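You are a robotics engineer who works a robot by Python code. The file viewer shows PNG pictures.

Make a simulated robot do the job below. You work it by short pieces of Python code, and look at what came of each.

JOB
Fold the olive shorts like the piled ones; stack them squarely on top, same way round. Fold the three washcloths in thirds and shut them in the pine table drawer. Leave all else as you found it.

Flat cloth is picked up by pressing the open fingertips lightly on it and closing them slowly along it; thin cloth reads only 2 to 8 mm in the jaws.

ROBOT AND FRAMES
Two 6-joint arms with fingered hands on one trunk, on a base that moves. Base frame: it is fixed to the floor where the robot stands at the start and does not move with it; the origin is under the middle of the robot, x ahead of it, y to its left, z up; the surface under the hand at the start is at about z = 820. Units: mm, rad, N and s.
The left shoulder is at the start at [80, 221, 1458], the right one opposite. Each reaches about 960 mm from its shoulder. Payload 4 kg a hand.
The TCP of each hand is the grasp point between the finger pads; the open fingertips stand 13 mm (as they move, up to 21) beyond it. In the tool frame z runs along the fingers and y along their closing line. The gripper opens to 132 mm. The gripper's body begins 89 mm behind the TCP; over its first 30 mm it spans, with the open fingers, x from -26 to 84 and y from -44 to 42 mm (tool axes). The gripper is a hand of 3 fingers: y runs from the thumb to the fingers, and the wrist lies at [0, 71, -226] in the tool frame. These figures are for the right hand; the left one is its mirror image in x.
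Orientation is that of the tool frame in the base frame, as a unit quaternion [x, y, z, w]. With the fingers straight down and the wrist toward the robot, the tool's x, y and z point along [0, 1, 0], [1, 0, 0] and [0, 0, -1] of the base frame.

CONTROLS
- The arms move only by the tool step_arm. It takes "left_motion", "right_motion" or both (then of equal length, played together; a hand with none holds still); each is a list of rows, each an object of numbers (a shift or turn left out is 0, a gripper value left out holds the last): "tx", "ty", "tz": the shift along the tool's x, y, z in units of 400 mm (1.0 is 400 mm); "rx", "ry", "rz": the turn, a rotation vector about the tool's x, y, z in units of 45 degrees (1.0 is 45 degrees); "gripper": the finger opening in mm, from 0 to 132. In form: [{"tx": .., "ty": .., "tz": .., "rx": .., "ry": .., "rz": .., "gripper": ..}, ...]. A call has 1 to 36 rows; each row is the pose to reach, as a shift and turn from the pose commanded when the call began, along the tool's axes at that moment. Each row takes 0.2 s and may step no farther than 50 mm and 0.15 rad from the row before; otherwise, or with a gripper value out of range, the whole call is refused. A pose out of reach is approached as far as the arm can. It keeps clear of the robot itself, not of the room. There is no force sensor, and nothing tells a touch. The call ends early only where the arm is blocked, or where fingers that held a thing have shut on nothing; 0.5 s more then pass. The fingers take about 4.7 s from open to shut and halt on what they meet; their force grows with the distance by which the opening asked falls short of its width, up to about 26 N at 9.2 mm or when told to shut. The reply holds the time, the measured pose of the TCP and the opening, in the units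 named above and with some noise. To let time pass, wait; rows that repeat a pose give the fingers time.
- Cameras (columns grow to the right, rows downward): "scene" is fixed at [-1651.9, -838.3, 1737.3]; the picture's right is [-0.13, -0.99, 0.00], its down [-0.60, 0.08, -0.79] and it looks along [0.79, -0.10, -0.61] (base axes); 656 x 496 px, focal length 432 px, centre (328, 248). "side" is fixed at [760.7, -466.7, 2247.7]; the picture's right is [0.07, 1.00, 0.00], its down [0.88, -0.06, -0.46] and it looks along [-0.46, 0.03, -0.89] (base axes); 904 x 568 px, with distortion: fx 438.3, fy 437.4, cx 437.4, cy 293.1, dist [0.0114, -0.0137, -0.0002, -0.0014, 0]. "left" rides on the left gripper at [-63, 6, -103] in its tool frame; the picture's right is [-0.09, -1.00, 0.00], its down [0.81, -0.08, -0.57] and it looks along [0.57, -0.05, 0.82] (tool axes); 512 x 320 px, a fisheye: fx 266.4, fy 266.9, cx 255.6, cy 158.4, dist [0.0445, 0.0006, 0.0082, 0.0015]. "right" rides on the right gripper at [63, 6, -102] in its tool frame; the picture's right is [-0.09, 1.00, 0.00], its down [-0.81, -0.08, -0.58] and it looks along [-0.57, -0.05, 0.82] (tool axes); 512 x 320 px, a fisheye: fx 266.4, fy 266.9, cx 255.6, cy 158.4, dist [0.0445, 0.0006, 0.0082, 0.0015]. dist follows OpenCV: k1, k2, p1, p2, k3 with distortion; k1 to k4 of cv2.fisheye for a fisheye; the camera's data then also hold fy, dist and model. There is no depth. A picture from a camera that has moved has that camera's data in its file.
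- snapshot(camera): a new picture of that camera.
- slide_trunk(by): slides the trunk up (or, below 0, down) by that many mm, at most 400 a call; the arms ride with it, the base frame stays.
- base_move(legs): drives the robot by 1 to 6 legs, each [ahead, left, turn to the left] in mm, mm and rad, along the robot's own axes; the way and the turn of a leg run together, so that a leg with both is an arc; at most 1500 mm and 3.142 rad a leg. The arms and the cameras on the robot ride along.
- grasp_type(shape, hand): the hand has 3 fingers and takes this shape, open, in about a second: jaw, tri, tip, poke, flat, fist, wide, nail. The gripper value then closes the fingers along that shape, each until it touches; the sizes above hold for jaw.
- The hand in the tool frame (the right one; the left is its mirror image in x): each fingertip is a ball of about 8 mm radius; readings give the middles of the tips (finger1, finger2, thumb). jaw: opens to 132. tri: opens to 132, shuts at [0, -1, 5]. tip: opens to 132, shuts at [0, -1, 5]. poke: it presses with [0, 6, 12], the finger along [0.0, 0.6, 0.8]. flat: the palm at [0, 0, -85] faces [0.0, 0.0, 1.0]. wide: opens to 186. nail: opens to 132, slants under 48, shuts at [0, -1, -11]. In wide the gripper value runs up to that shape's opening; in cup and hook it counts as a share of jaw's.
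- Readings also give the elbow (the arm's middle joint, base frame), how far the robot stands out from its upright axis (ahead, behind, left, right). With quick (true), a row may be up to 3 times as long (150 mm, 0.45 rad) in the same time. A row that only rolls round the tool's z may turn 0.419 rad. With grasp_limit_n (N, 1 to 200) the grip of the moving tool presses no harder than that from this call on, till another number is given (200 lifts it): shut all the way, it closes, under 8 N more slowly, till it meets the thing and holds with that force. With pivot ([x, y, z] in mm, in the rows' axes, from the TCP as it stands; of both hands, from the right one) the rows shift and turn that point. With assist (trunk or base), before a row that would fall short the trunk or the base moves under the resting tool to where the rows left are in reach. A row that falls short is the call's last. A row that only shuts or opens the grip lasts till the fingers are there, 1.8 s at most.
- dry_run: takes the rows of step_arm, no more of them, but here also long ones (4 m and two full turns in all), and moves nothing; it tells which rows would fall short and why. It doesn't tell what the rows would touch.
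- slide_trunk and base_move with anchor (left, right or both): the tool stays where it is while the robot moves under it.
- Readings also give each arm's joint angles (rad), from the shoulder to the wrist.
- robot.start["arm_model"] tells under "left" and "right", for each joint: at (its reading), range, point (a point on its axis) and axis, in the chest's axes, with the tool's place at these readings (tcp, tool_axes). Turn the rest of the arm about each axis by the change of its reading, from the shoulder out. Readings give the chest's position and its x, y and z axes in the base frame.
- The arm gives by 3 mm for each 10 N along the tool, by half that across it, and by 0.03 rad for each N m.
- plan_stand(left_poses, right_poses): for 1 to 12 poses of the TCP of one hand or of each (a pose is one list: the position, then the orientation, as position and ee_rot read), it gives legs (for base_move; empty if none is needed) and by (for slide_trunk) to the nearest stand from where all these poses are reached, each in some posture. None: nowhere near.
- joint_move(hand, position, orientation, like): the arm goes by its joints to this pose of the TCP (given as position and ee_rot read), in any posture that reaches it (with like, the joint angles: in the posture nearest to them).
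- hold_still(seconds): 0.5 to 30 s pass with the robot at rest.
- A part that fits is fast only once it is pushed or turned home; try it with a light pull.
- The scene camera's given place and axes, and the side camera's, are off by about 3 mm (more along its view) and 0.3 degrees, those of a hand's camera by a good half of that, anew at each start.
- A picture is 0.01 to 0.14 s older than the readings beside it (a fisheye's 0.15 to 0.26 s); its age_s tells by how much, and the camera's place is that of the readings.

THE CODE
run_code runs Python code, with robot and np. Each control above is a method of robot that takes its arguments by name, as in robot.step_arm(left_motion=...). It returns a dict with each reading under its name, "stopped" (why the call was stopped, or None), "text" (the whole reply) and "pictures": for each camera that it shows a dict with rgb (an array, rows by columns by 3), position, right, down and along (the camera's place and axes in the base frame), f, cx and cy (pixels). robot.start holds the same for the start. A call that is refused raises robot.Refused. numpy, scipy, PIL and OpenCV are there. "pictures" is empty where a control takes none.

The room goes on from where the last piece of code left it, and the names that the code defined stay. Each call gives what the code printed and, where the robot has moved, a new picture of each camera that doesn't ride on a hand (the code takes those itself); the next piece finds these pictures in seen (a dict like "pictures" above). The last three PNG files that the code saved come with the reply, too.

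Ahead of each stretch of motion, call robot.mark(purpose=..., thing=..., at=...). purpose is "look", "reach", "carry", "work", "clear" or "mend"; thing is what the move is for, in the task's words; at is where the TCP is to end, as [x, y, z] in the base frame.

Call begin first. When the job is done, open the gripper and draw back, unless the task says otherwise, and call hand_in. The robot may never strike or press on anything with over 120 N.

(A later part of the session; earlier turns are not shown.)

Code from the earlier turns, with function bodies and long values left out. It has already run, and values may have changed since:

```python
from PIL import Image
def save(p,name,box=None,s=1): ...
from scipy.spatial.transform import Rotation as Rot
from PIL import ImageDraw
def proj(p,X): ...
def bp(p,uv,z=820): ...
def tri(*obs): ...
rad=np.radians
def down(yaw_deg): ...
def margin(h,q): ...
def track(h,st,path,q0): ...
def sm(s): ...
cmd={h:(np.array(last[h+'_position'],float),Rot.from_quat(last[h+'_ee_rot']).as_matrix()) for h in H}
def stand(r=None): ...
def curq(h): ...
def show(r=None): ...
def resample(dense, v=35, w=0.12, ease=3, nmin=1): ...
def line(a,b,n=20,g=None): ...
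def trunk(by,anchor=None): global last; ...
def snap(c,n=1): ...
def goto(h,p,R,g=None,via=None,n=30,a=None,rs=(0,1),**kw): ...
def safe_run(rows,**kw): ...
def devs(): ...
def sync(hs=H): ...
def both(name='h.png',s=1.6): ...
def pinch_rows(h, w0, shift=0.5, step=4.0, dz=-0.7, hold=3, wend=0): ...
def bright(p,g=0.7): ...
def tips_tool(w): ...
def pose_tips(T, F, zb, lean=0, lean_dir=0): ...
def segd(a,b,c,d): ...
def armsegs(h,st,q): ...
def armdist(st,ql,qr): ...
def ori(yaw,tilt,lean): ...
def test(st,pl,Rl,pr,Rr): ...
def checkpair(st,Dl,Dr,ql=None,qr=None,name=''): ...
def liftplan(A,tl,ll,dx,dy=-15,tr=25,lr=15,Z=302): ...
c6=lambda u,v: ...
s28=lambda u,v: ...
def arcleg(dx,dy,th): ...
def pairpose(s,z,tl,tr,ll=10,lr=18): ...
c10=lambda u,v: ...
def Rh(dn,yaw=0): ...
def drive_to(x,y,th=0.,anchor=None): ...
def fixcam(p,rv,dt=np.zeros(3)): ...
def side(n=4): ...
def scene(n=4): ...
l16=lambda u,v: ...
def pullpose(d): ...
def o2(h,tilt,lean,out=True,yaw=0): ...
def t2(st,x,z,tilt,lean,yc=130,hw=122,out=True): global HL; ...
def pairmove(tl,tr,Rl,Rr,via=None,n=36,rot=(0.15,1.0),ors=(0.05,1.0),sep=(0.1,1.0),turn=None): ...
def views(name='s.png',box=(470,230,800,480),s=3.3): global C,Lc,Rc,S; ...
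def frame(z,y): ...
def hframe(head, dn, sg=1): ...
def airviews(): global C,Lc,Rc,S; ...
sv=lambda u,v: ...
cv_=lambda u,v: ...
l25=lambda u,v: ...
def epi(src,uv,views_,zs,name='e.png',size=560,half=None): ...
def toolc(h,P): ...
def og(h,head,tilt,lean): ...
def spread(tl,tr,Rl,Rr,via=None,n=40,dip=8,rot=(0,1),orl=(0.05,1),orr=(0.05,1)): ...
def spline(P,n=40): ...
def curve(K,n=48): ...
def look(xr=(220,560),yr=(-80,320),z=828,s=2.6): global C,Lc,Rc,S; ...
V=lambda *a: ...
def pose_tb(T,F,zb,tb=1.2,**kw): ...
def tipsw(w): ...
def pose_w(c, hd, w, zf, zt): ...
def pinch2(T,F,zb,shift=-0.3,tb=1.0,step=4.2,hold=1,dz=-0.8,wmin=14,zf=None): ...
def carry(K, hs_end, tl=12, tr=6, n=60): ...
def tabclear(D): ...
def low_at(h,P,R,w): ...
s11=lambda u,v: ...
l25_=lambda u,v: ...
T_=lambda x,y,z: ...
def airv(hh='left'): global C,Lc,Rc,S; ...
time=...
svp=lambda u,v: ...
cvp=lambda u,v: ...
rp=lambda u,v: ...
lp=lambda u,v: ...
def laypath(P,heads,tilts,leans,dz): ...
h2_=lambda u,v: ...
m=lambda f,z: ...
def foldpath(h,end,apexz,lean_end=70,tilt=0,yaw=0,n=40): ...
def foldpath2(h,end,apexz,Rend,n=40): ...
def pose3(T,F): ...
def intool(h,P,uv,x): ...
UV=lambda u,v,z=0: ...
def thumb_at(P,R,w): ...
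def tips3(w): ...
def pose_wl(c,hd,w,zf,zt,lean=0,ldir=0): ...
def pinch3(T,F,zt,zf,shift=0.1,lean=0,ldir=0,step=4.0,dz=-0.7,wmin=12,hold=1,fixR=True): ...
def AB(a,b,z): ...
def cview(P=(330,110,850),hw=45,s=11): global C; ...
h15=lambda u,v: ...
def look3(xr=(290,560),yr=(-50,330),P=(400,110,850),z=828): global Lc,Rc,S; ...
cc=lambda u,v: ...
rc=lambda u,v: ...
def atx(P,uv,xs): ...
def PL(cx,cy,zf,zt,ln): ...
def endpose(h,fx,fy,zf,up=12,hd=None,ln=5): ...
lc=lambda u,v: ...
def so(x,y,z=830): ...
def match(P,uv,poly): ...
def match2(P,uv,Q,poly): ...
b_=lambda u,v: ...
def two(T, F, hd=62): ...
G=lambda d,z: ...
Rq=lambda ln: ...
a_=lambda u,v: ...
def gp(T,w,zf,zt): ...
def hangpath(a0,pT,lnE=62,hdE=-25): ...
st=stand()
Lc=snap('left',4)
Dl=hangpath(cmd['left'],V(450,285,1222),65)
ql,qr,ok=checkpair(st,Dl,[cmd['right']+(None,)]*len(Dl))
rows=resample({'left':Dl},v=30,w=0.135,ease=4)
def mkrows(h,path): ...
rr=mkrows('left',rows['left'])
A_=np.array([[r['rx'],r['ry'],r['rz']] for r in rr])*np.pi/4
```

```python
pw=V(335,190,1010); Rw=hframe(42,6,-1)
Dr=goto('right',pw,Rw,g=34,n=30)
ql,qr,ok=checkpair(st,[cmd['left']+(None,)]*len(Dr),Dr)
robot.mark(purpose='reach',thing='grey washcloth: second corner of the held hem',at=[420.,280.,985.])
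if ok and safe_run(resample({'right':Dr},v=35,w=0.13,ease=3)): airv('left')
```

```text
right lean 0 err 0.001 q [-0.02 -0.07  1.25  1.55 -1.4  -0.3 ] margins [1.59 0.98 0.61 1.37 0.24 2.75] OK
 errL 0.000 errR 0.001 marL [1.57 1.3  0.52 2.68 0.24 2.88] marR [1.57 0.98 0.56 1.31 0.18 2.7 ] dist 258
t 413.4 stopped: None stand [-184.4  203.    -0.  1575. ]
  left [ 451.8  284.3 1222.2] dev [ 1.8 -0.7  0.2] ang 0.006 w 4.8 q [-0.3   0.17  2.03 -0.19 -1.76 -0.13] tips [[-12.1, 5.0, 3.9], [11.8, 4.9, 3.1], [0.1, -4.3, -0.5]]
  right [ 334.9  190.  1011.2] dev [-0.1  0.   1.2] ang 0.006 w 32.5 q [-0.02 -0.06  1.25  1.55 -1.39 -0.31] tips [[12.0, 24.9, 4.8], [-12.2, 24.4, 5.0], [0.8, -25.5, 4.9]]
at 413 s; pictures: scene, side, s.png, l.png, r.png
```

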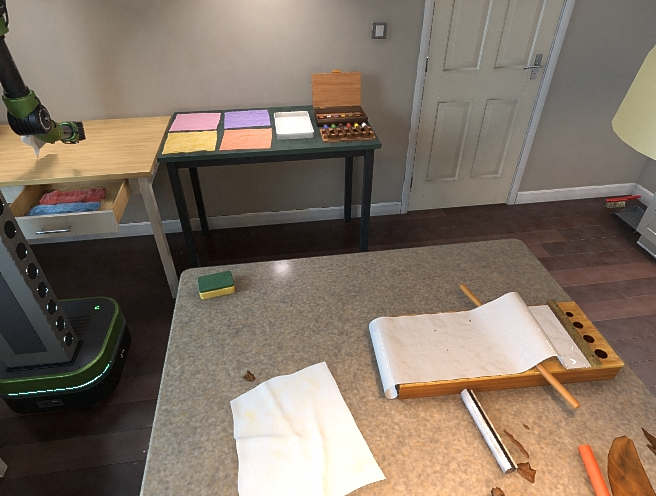

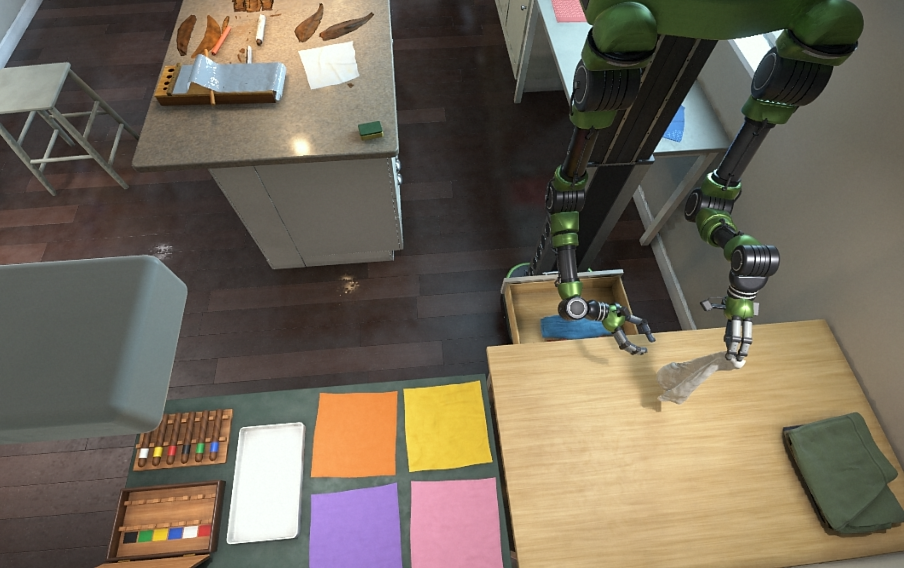

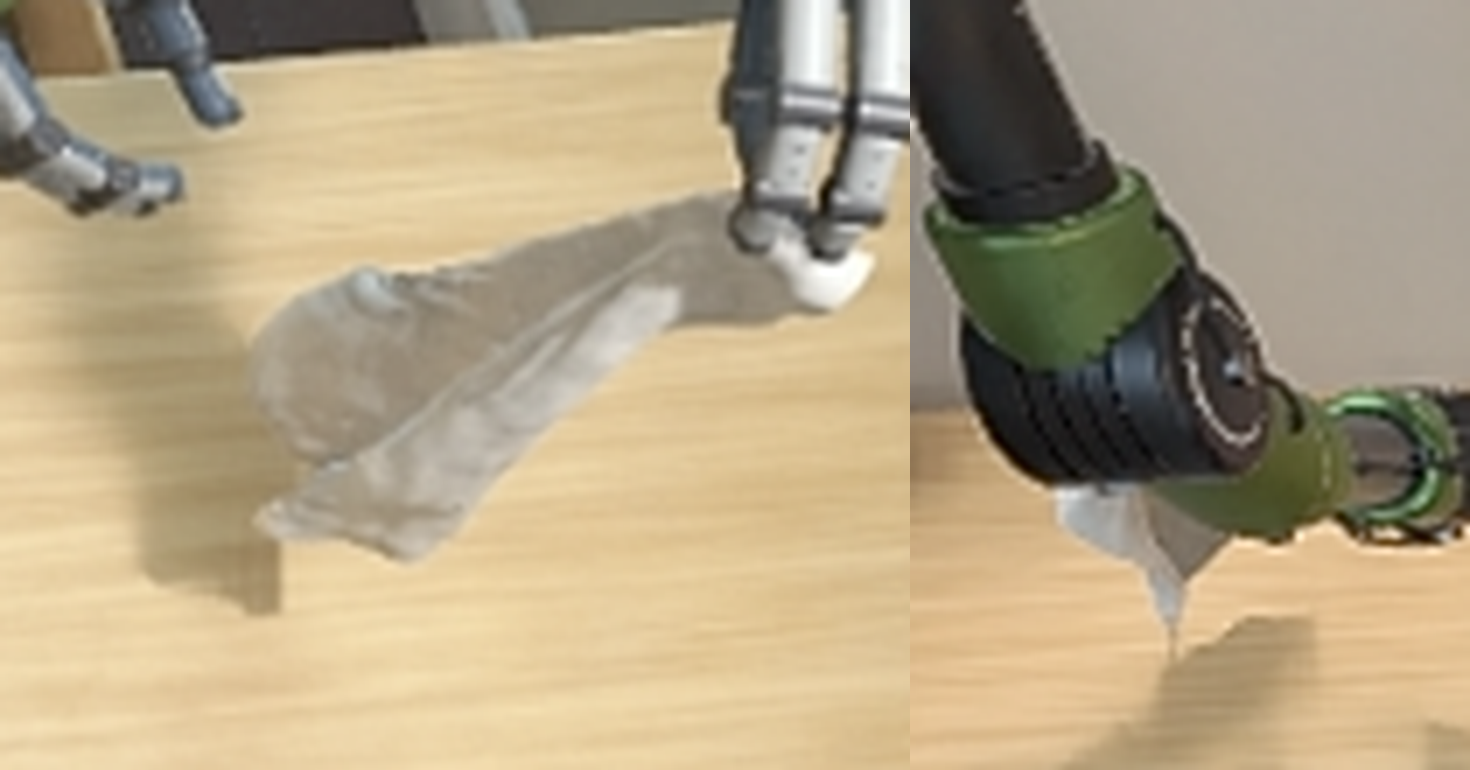

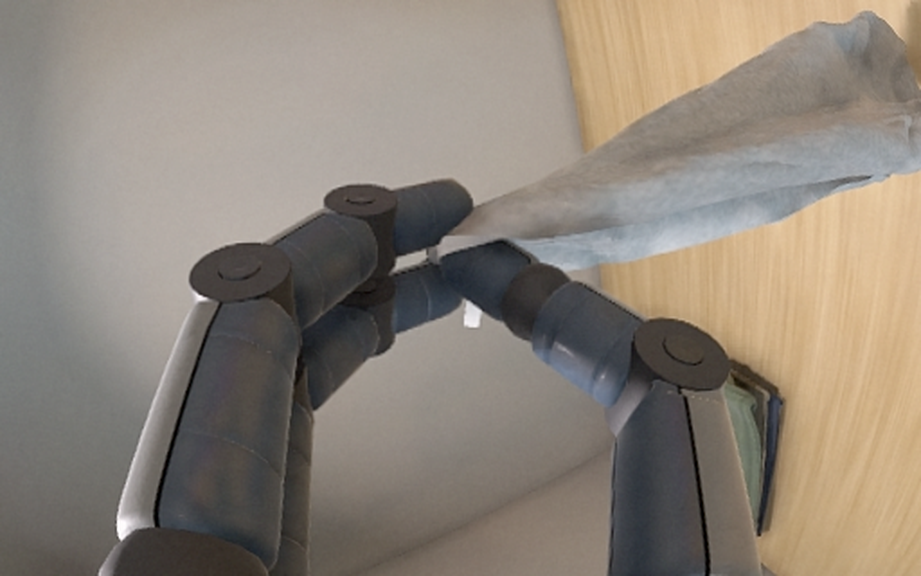

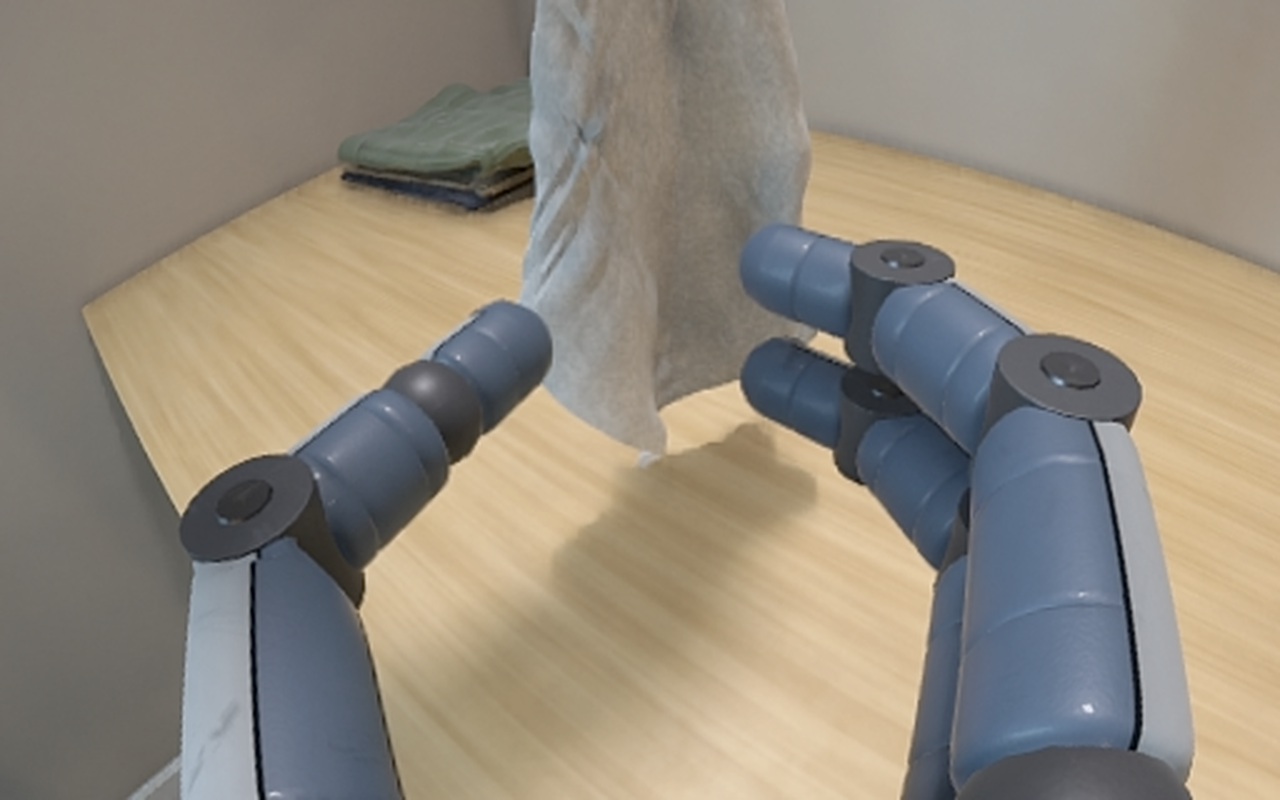

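```python
Lc=snap('left',6); save(bright(Lc,.9),'l.png',(230,0,512,200),4)
C=scene(8); save(bright(C,.8),'c.png',(0,90,80,175),10)
print(Lc['position'].round())
```

```text
[ 345.  243. 1259.]
at 413 s; pictures: l.png, c.png
```

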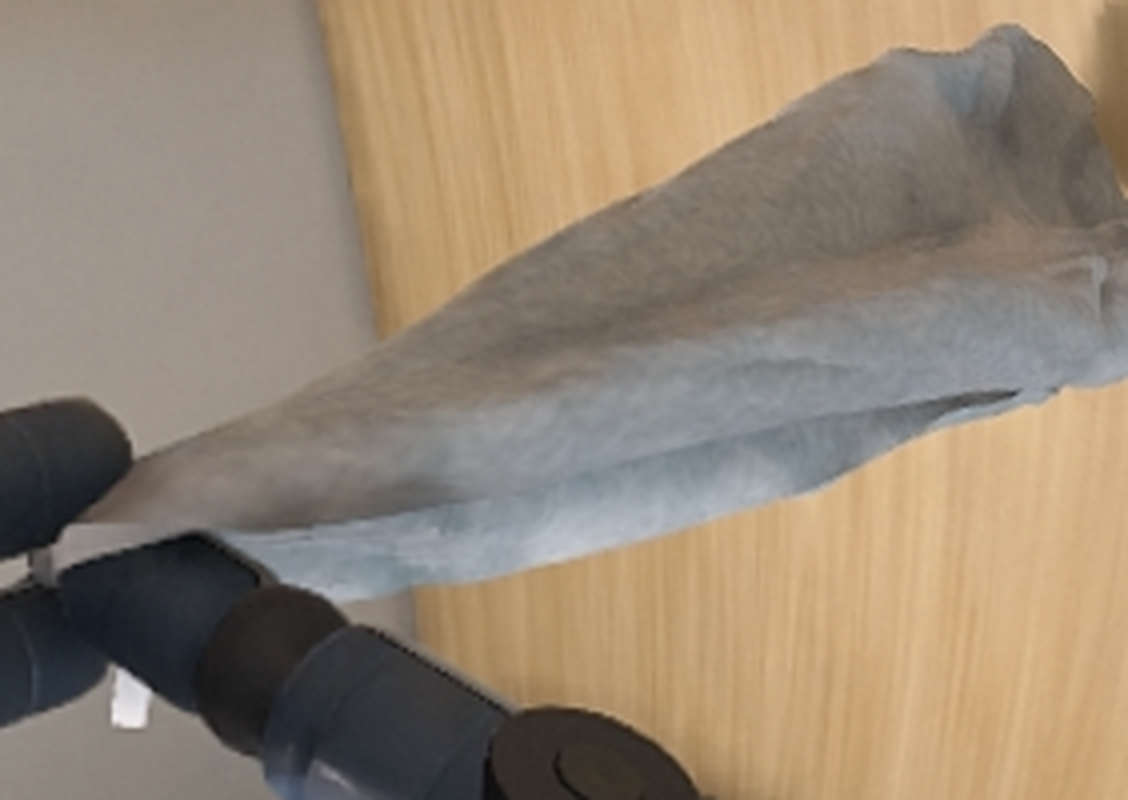

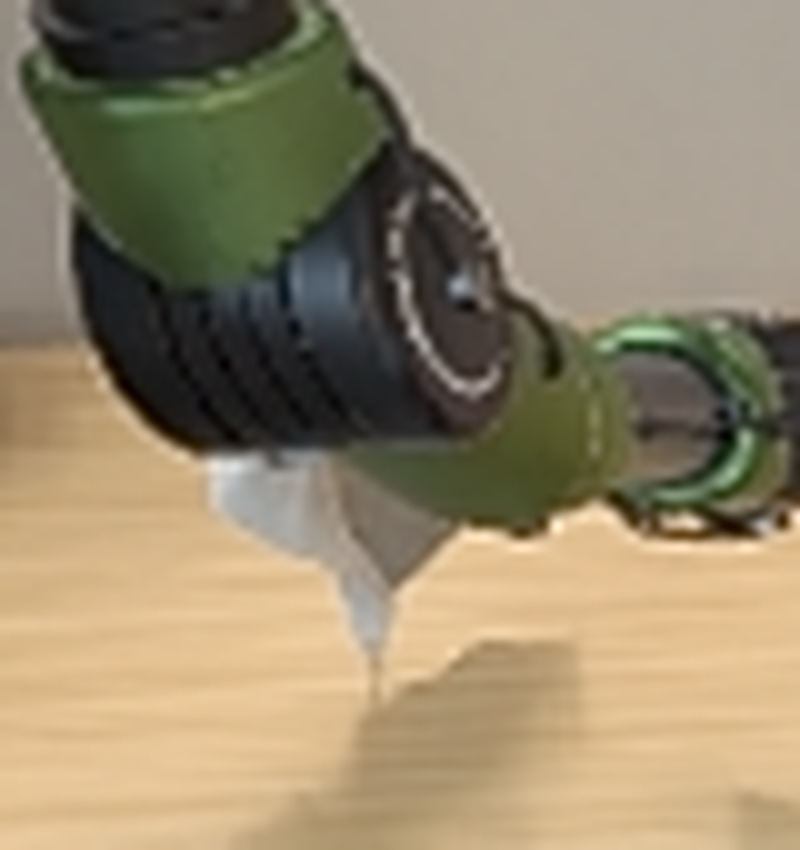

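```python
q0=curq('left'); print(cmd['left'][1].round(2))
def Rlh(hd,ln,az):
    ax=V(np.sin(rad(az)),-np.cos(rad(az)),0); return Rot.from_rotvec(ax*rad(ln)).as_matrix()@down(hd)
for pT in (V(440,330,1222),V(440,420,1222)):
  for hd,ln,az in ((65,60,65),(65,45,40),(80,45,30),(90,35,10),(100,30,0),(110,25,0),(95,40,20)):
    Dl=line(cmd['left'],(pT,Rlh(hd,ln,az)),30)
    qs,es=track('left',st,Dl,q0); print(pT[1],hd,ln,az,es.max().round(3),qs[-1],np.min([margin('left',q) for q in qs],0))
```

```text
[[ 0.3   0.36  0.89]
 [ 0.93 -0.31 -0.19]
 [ 0.2   0.88 -0.42]]
330.0 65 60 65 0.067 [-0.46  0.5   1.58 -0.4  -2.01  1.41] [1.38 1.3  0.52 2.43 0.   1.59]
330.0 65 45 40 0.001 [-0.32  0.36  1.9   0.04 -1.96  1.36] [1.52 1.3  0.52 2.68 0.04 1.64]
330.0 80 45 30 0.001 [-0.26  0.26  2.02  0.17 -1.71  1.53] [1.55 1.3  0.52 2.68 0.2  1.47]
330.0 90 35 10 0.001 [-0.1   0.25  2.03  0.54 -1.64  1.68] [1.57 1.3  0.52 2.32 0.14 1.32]
330.0 100 30 0 0.0 [-0.05  0.25  2.01  0.65 -1.57  1.85] [1.57 1.3  0.52 2.21 0.12 1.15]
330.0 110 25 0 0.0 [-0.06  0.28  2.    0.61 -1.54  2.05] [1.57 1.3  0.52 2.25 0.12 0.95]
330.0 95 40 20 0.001 [-0.18  0.21  2.06  0.36 -1.54  1.72] [1.57 1.3  0.5  2.5  0.2  1.28]
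420.0 65 60 65 0.06 [-0.3   0.41  1.72 -0.39 -2.01  1.24] [1.5  1.3  0.52 2.45 0.   1.76]
420.0 65 45 40 0.001 [-0.12  0.32  1.97  0.1  -2.    1.2 ] [1.57 1.3  0.51 2.68 0.01 1.8 ]
420.0 80 45 30 0.001 [-0.04  0.23  2.06  0.29 -1.77  1.37] [1.57 1.3  0.49 2.57 0.19 1.63]
420.0 90 35 10 0.001 [ 0.11  0.25  2.03  0.67 -1.73  1.54] [1.57 1.3  0.5  2.2  0.12 1.46]
420.0 100 30 0 0.001 [ 0.16  0.26  2.    0.78 -1.67  1.72] [1.57 1.3  0.51 2.08 0.1  1.28]
420.0 110 25 0 0.0 [ 0.15  0.28  1.99  0.74 -1.63  1.92] [1.57 1.3  0.51 2.12 0.1  1.08]
420.0 95 40 20 0.001 [ 0.05  0.19  2.08  0.5  -1.62  1.57] [1.57 1.3  0.48 2.36 0.2  1.43]
at 413 s; pictures: none, as the robot has not moved
```

```python
pT=V(445,305,1226)
Dl=line(cmd['left'],(pT,Rlh(100,30,0)),40)
ql,qr,ok=checkpair(st,Dl,[cmd['right']+(None,)]*len(Dl))
robot.mark(purpose='carry',thing='grey washcloth: turn its second corner to the right hand',at=[float(x) for x in pT])
rows=resample({'left':Dl},v=25,w=0.125,ease=4); print(len(rows['left']))
if ok and safe_run(rows): time.sleep(1.0); airv('left')
```

```text
errL 0.001 errR 0.000 marL [1.57 1.3  0.52 2.25 0.12 1.11] marR [1.84 1.09 1.22 1.31 0.61 2.7 ] dist 259
21
t 418.0 stopped: None stand [-184.4  203.    -0.  1575. ]
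  left [ 446.2  304.5 1225.6] dev [ 1.2 -0.5 -0.4] ang 0.003 w 4.2 q [-0.12  0.29  1.98  0.61 -1.54  1.88] tips [[-11.9, 4.1, 2.4], [11.8, 4.9, 3.1], [0.1, -4.3, -0.5]]
  right [ 335.1  190.7 1011.4] dev [0.1 0.7 1.4] ang 0.006 w 32.5 q [-0.02 -0.06  1.25  1.55 -1.39 -0.31] tips [[12.0, 24.9, 4.8], [-12.2, 24.4, 5.0], [0.8, -25.5, 4.9]]
at 419 s; pictures: scene, side, s.png, l.png, r.png
```

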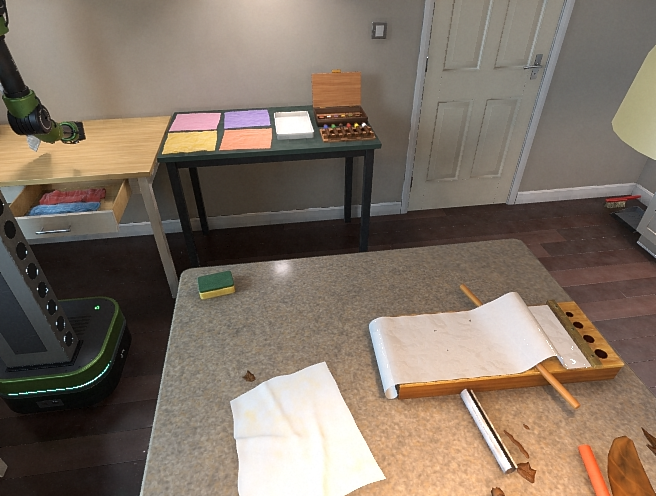

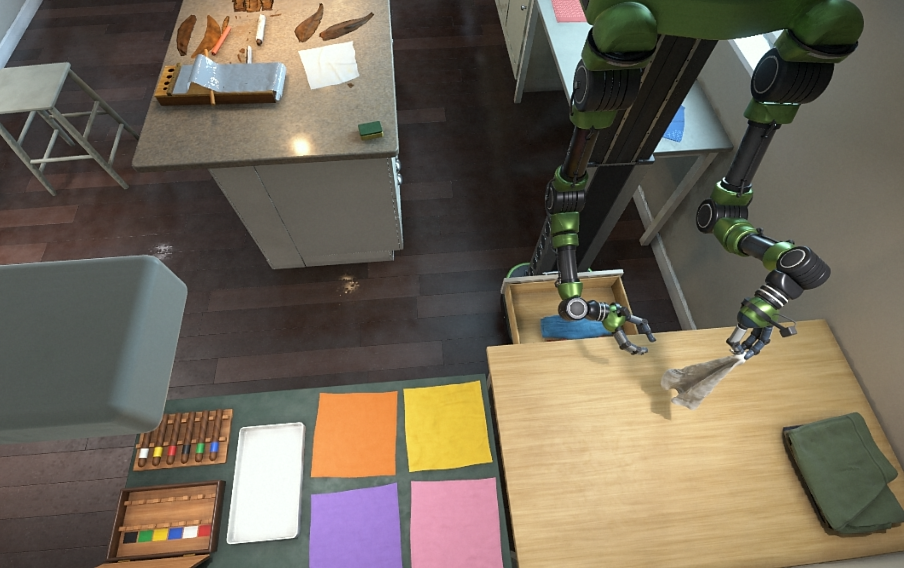

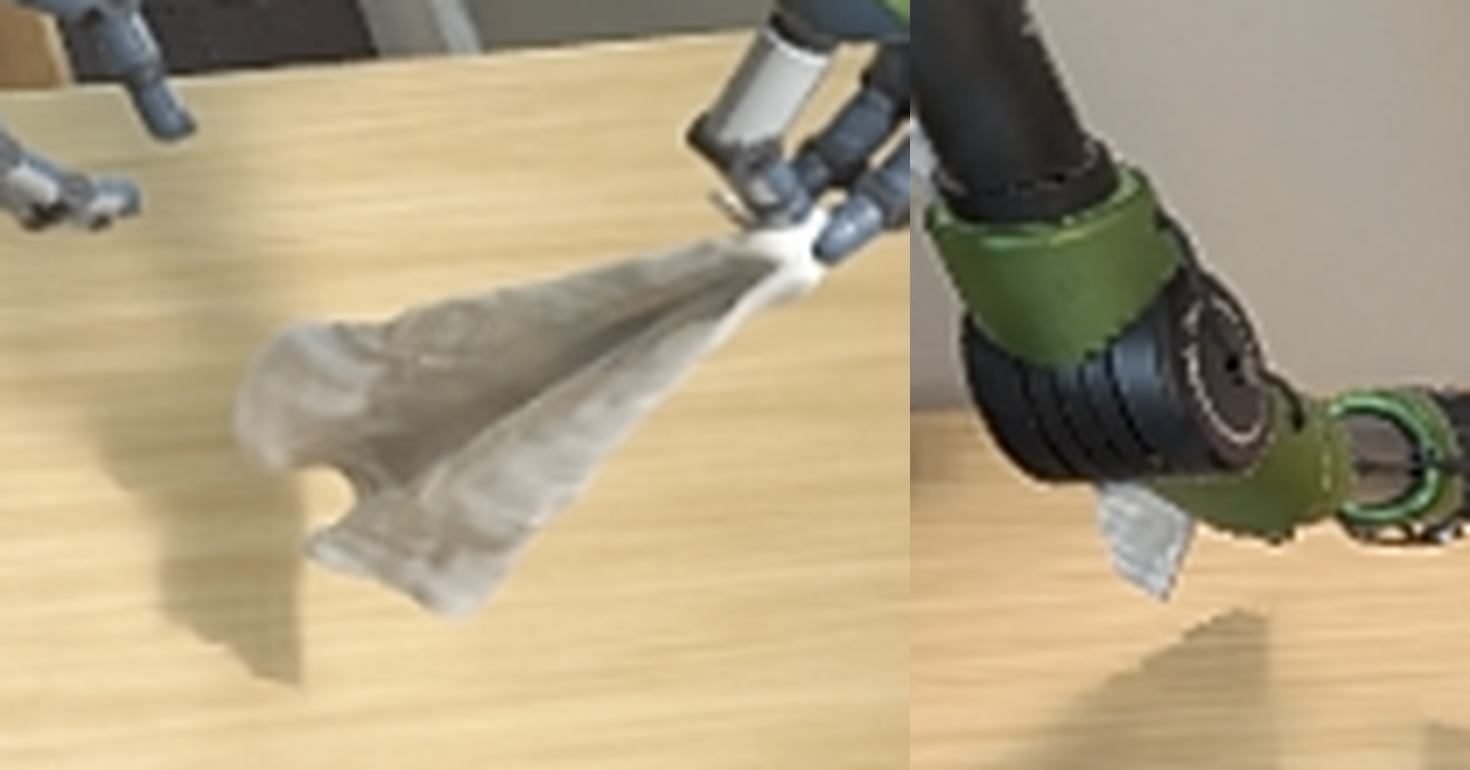

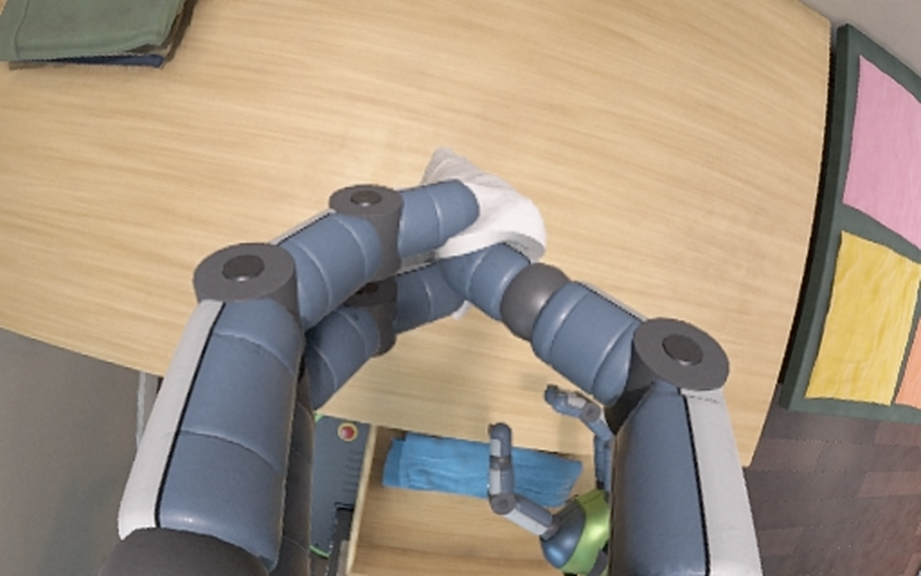

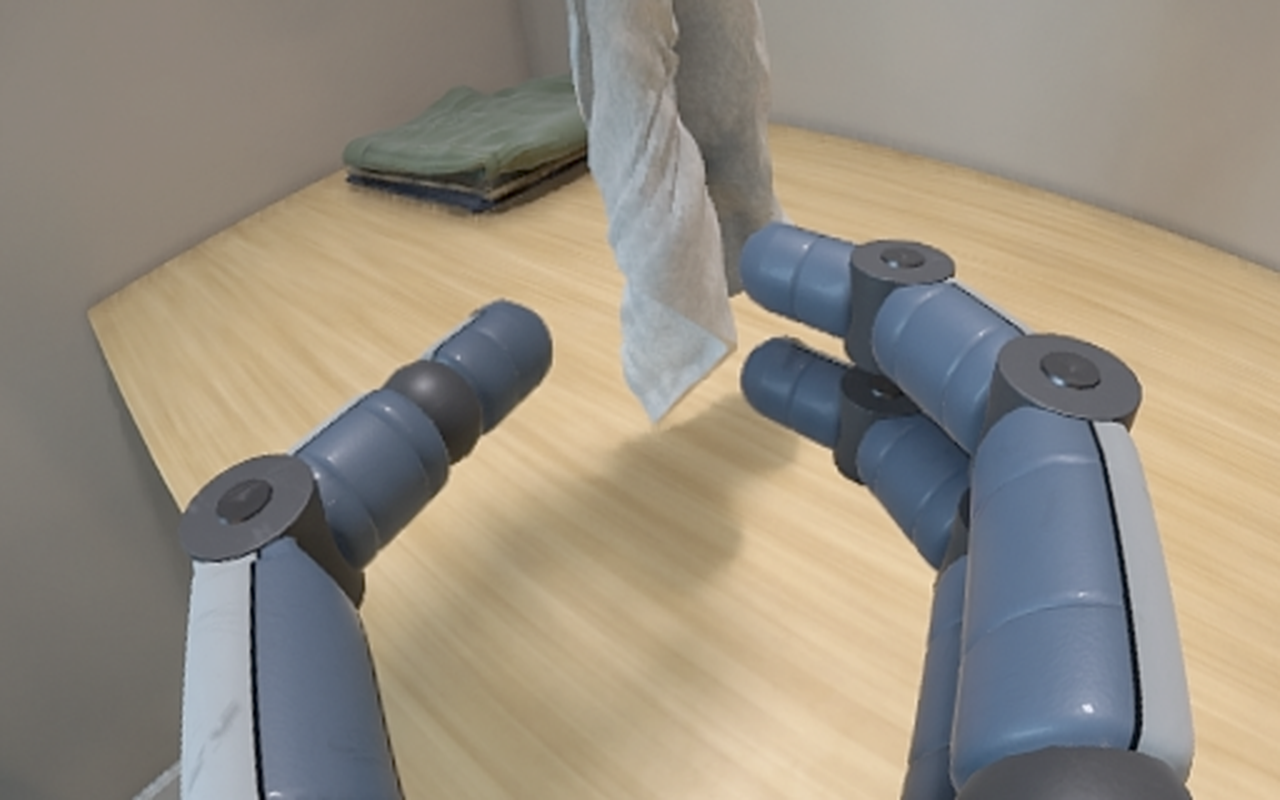

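```python
ims=[]
for i in range(4):
    P=snap('right',1); ims.append(np.array(Image.fromarray(bright(P,.9)['rgb']).crop((200,0,340,185)).resize((350,462),Image.LANCZOS))); time.sleep(0.35)
Image.fromarray(np.hstack(ims)).save('a.png')
Rc=snap('right',3); save(bright(Rc,1.0),'r.png',(200,0,340,185),5.5)
S=side(6); q=proj(S,[V(445,305,1020)])[0]; sb=(int(q[0])-55,int(q[1])-40); save(bright(S,1.0),'s.png',(sb[0],sb[1],sb[0]+110,sb[1]+80),10); print(sb)
```

```text
(641, 335)
at 419 s; pictures: a.png, r.png, s.png
```

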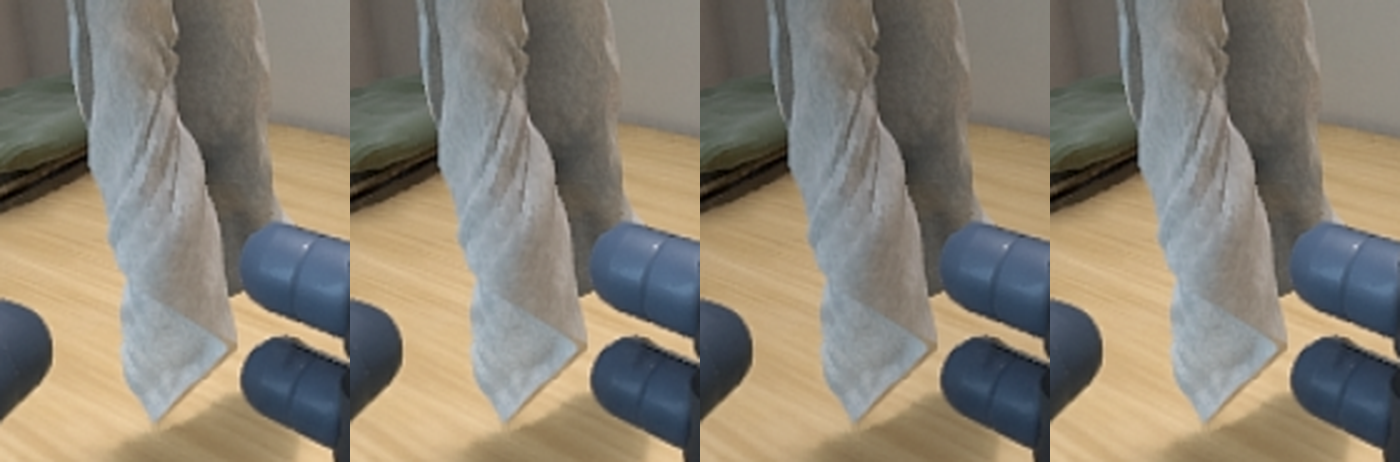

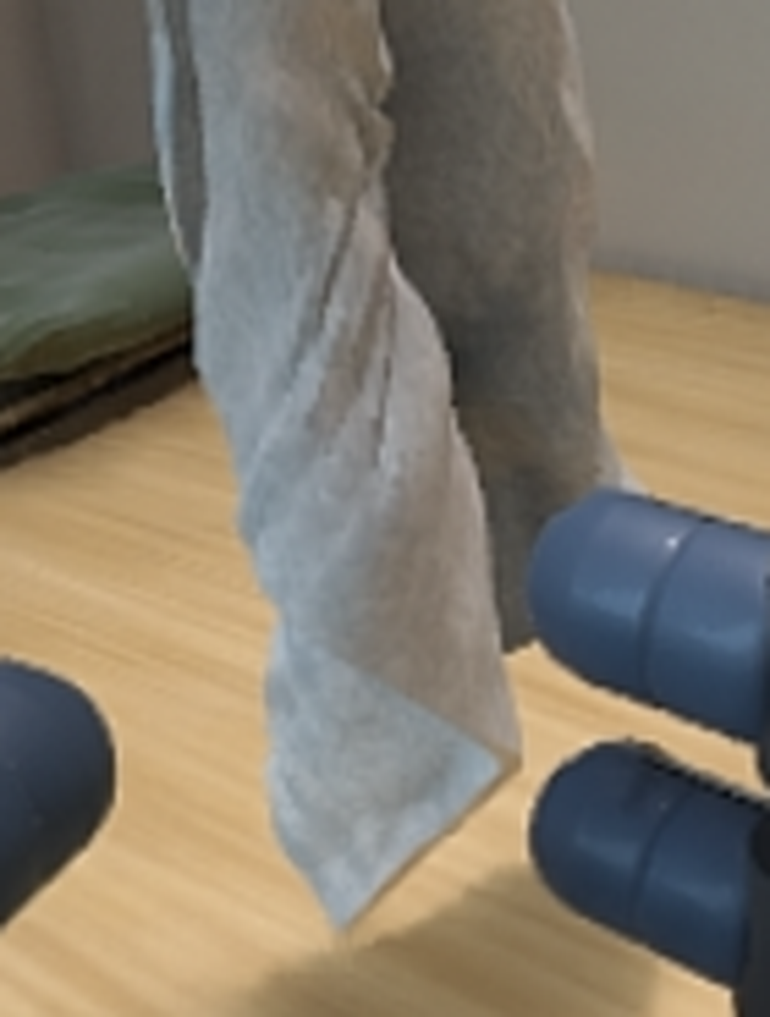

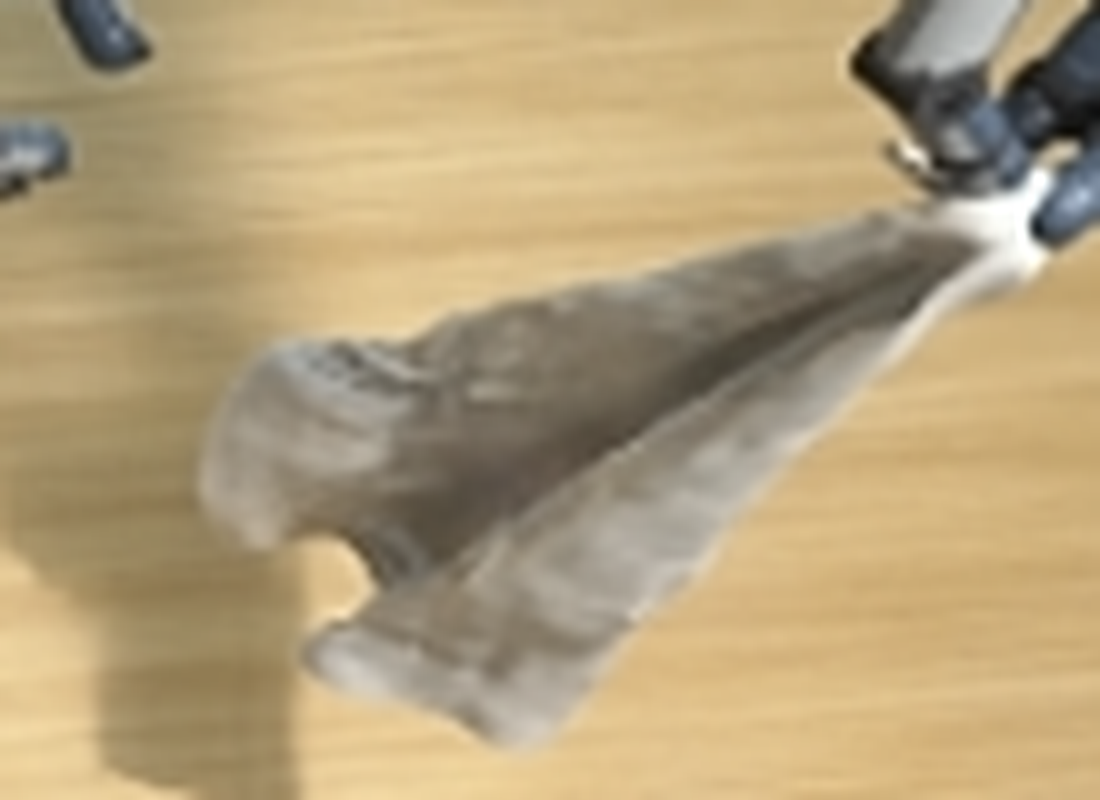

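```python
sv=lambda u,v:(sb[0]+u/10-.5,sb[1]+v/10-.5); rv=lambda u,v:(200+u/5.5-.5,v/5.5-.5)
sp={'nearlobe bottom':(258,548),'nearlobe left':(202,470),'nearlobe top':(285,345),'far tip':(308,660),'far low':(520,745),'notch':(385,590),'wrinkle':(410,350)}
rp={'lowest':(343,930),'facet tip':(518,765),'far bottom':(505,652),'far right':(635,490),'wrinkle':(372,190),'sliver':(192,278)}
for k,a in rp.items():
    res=sorted([(round(tri((Rc,rv(*a)),(S,sv(*b)))[1][0],1),m,tri((Rc,rv(*a)),(S,sv(*b)))[0].round().tolist()) for m,b in sp.items()])[:2]; print(k,res)
C=scene(8); save(bright(C,.8),'c.png',(0,110,80,175),10)
for k,a in (('lowest',(343,930)),('facet tip',(518,765))):
    print(k,[(z,bp(Rc,rv(*a),z).round().tolist(),proj(C,[bp(Rc,rv(*a),z)])[0].round(1).tolist()) for z in (860,880,900,920,940)])
```

```text
lowest [(0.6, 'far tip', [469.0, 321.0, 822.0]), (0.7, 'nearlobe bottom', [440.0, 294.0, 859.0])]
facet tip [(2.2, 'nearlobe left', [433.0, 242.0, 934.0]), (3.9, 'far tip', [483.0, 279.0, 888.0])]
far bottom [(3.0, 'nearlobe bottom', [457.0, 256.0, 936.0]), (4.4, 'nearlobe left', [435.0, 240.0, 952.0])]
far right [(2.2, 'nearlobe bottom', [465.0, 236.0, 972.0]), (3.6, 'nearlobe left', [444.0, 221.0, 984.0])]
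wrinkle [(1.6, 'wrinkle', [427.0, 261.0, 1031.0]), (10.4, 'nearlobe top', [416.0, 238.0, 1031.0])]
sliver [(6.9, 'wrinkle', [417.0, 279.0, 1014.0]), (18.1, 'nearlobe top', [406.0, 253.0, 1016.0])]
lowest [(860, [440.0, 293.0, 860.0], [36.3, 151.4]), (880, [424.0, 278.0, 880.0], [36.7, 148.6]), (900, [409.0, 263.0, 900.0], [37.1, 145.8]), (920, [394.0, 248.0, 920.0], [37.4, 142.9]), (940, [379.0, 232.0, 940.0], [37.8, 139.9])]
facet tip [(860, [512.0, 296.0, 860.0], [41.6, 145.2]), (880, [491.0, 281.0, 880.0], [41.5, 142.9]), (900, [469.0, 265.0, 900.0], [41.5, 140.7]), (920, [447.0, 250.0, 920.0], [41.4, 138.3]), (940, [426.0, 235.0, 940.0], [41.3, 135.9])]
at 419 s; pictures: c.png
```

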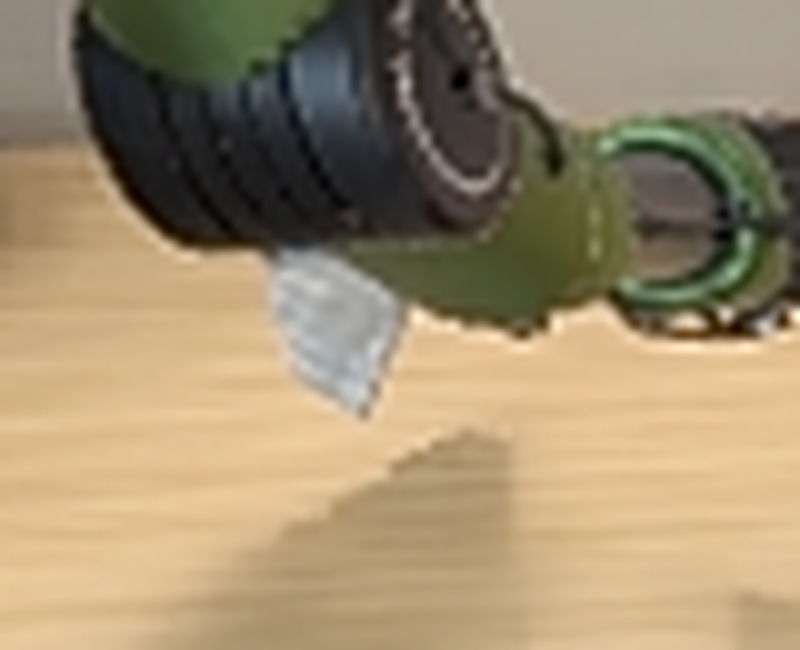

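```python
I=Image.fromarray(bright(Rc,.9)['rgb']).crop((200,0,400,185)).resize((1000,925),Image.LANCZOS); Dr_=ImageDraw.Draw(I)
for nm,uv,col in (('tip',(308,660),(255,0,0)),('low',(520,745),(0,255,0)),('notch',(400,585),(0,255,255)),('edge',(600,460),(255,255,0))):
    for z in ((900,925,950,975,1000,1025) if nm!='edge' else (1000,1030,1060)):
        P=bp(S,sv(*uv),z); u,v=proj(Rc,[P])[0]; u=(u-200+.5)*5; v=(v+.5)*5
        Dr_.ellipse([u-4,v-4,u+4,v+4],fill=col); Dr_.text((u+6,v),f'{nm}{z}',fill=col)
        print(nm,z,P.round(),'dist %.0f'%np.linalg.norm(P-cmd['left'][0]))
I.save('r.png')
Lc=snap('left',5); save(bright(Lc,1.1),'l.png',(190,60,350,200),6)
```

```text
tip 900 [485. 277. 900.] dist 330
tip 925 [490. 263. 925.] dist 307
tip 950 [495. 249. 950.] dist 286
tip 975 [500. 236. 975.] dist 266
tip 1000 [ 505.  222. 1000.] dist 248
tip 1025 [ 510.  208. 1025.] dist 233
low 900 [515. 333. 900.] dist 335
low 925 [520. 318. 925.] dist 310
low 950 [524. 304. 950.] dist 287
low 975 [529. 289. 975.] dist 265
low 1000 [ 533.  274. 1000.] dist 245
low 1025 [ 538.  259. 1025.] dist 226
notch 900 [464. 313. 900.] dist 327
notch 925 [470. 298. 925.] dist 302
notch 950 [475. 284. 950.] dist 278
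notch 975 [481. 270. 975.] dist 256
notch 1000 [ 486.  255. 1000.] dist 235
notch 1025 [ 492.  241. 1025.] dist 216
edge 1000 [ 454.  325. 1000.] dist 227
edge 1030 [ 462.  306. 1030.] dist 197
edge 1060 [ 469.  287. 1060.] dist 169
at 419 s; pictures: r.png, l.png
```

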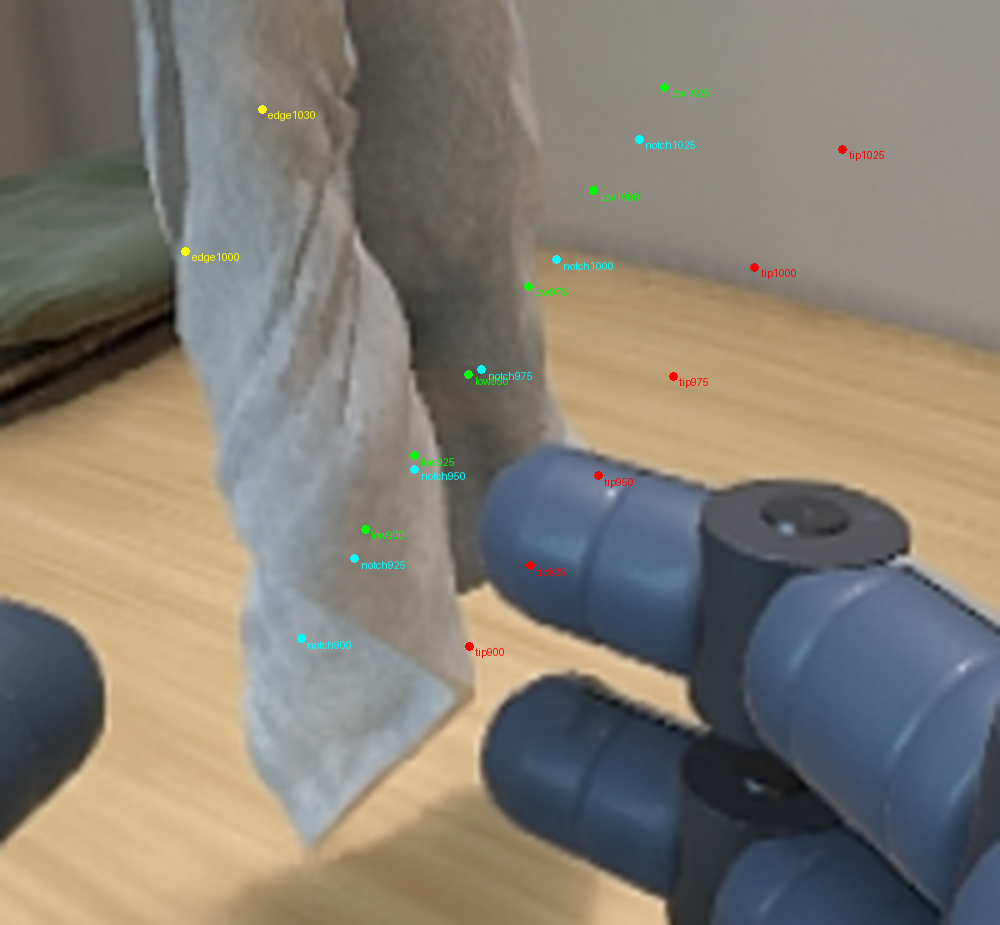

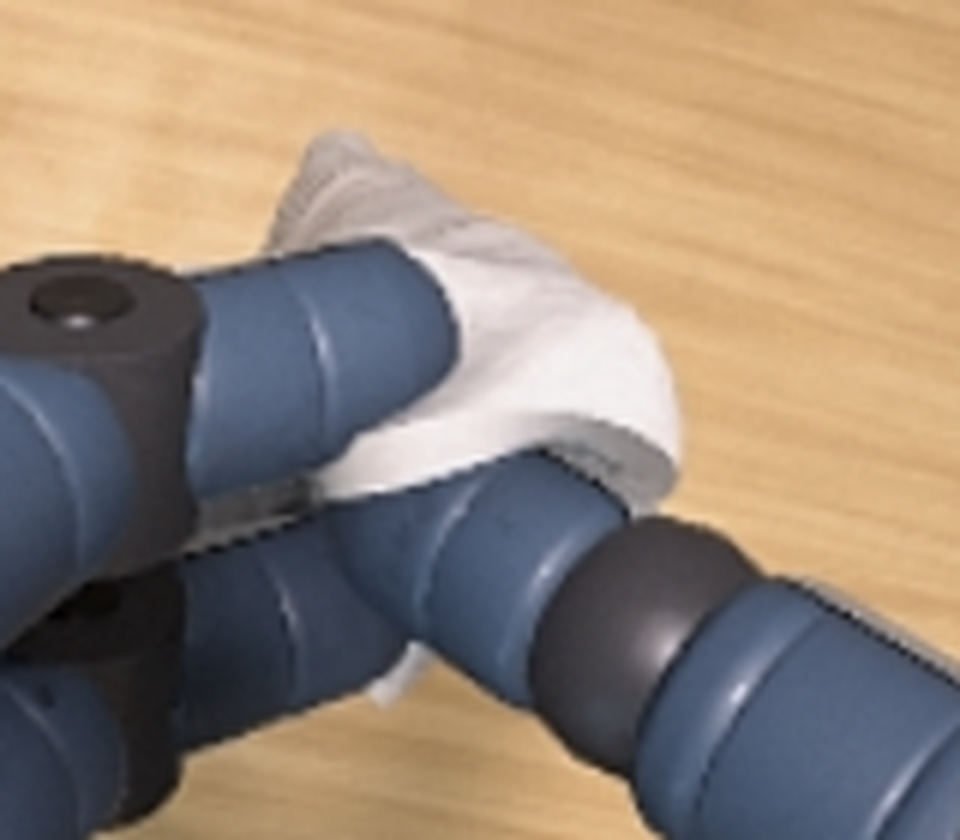

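```python
show()
```

```text
t 418.0 stopped: None stand [-184.4  203.    -0.  1575. ]
  left [ 446.2  304.5 1225.6] dev [ 1.2 -0.5 -0.4] ang 0.003 w 4.2 q [-0.12  0.29  1.98  0.61 -1.54  1.88] tips [[-11.9, 4.1, 2.4], [11.8, 4.9, 3.1], [0.1, -4.3, -0.5]]
  right [ 335.1  190.7 1011.4] dev [0.1 0.7 1.4] ang 0.006 w 32.5 q [-0.02 -0.06  1.25  1.55 -1.39 -0.31] tips [[12.0, 24.9, 4.8], [-12.2, 24.4, 5.0], [0.8, -25.5, 4.9]]
at 419 s; pictures: none, as the robot has not moved
```

```python
airv('left')
```

```text
at 419 s; pictures: s.png, l.png, r.png
```

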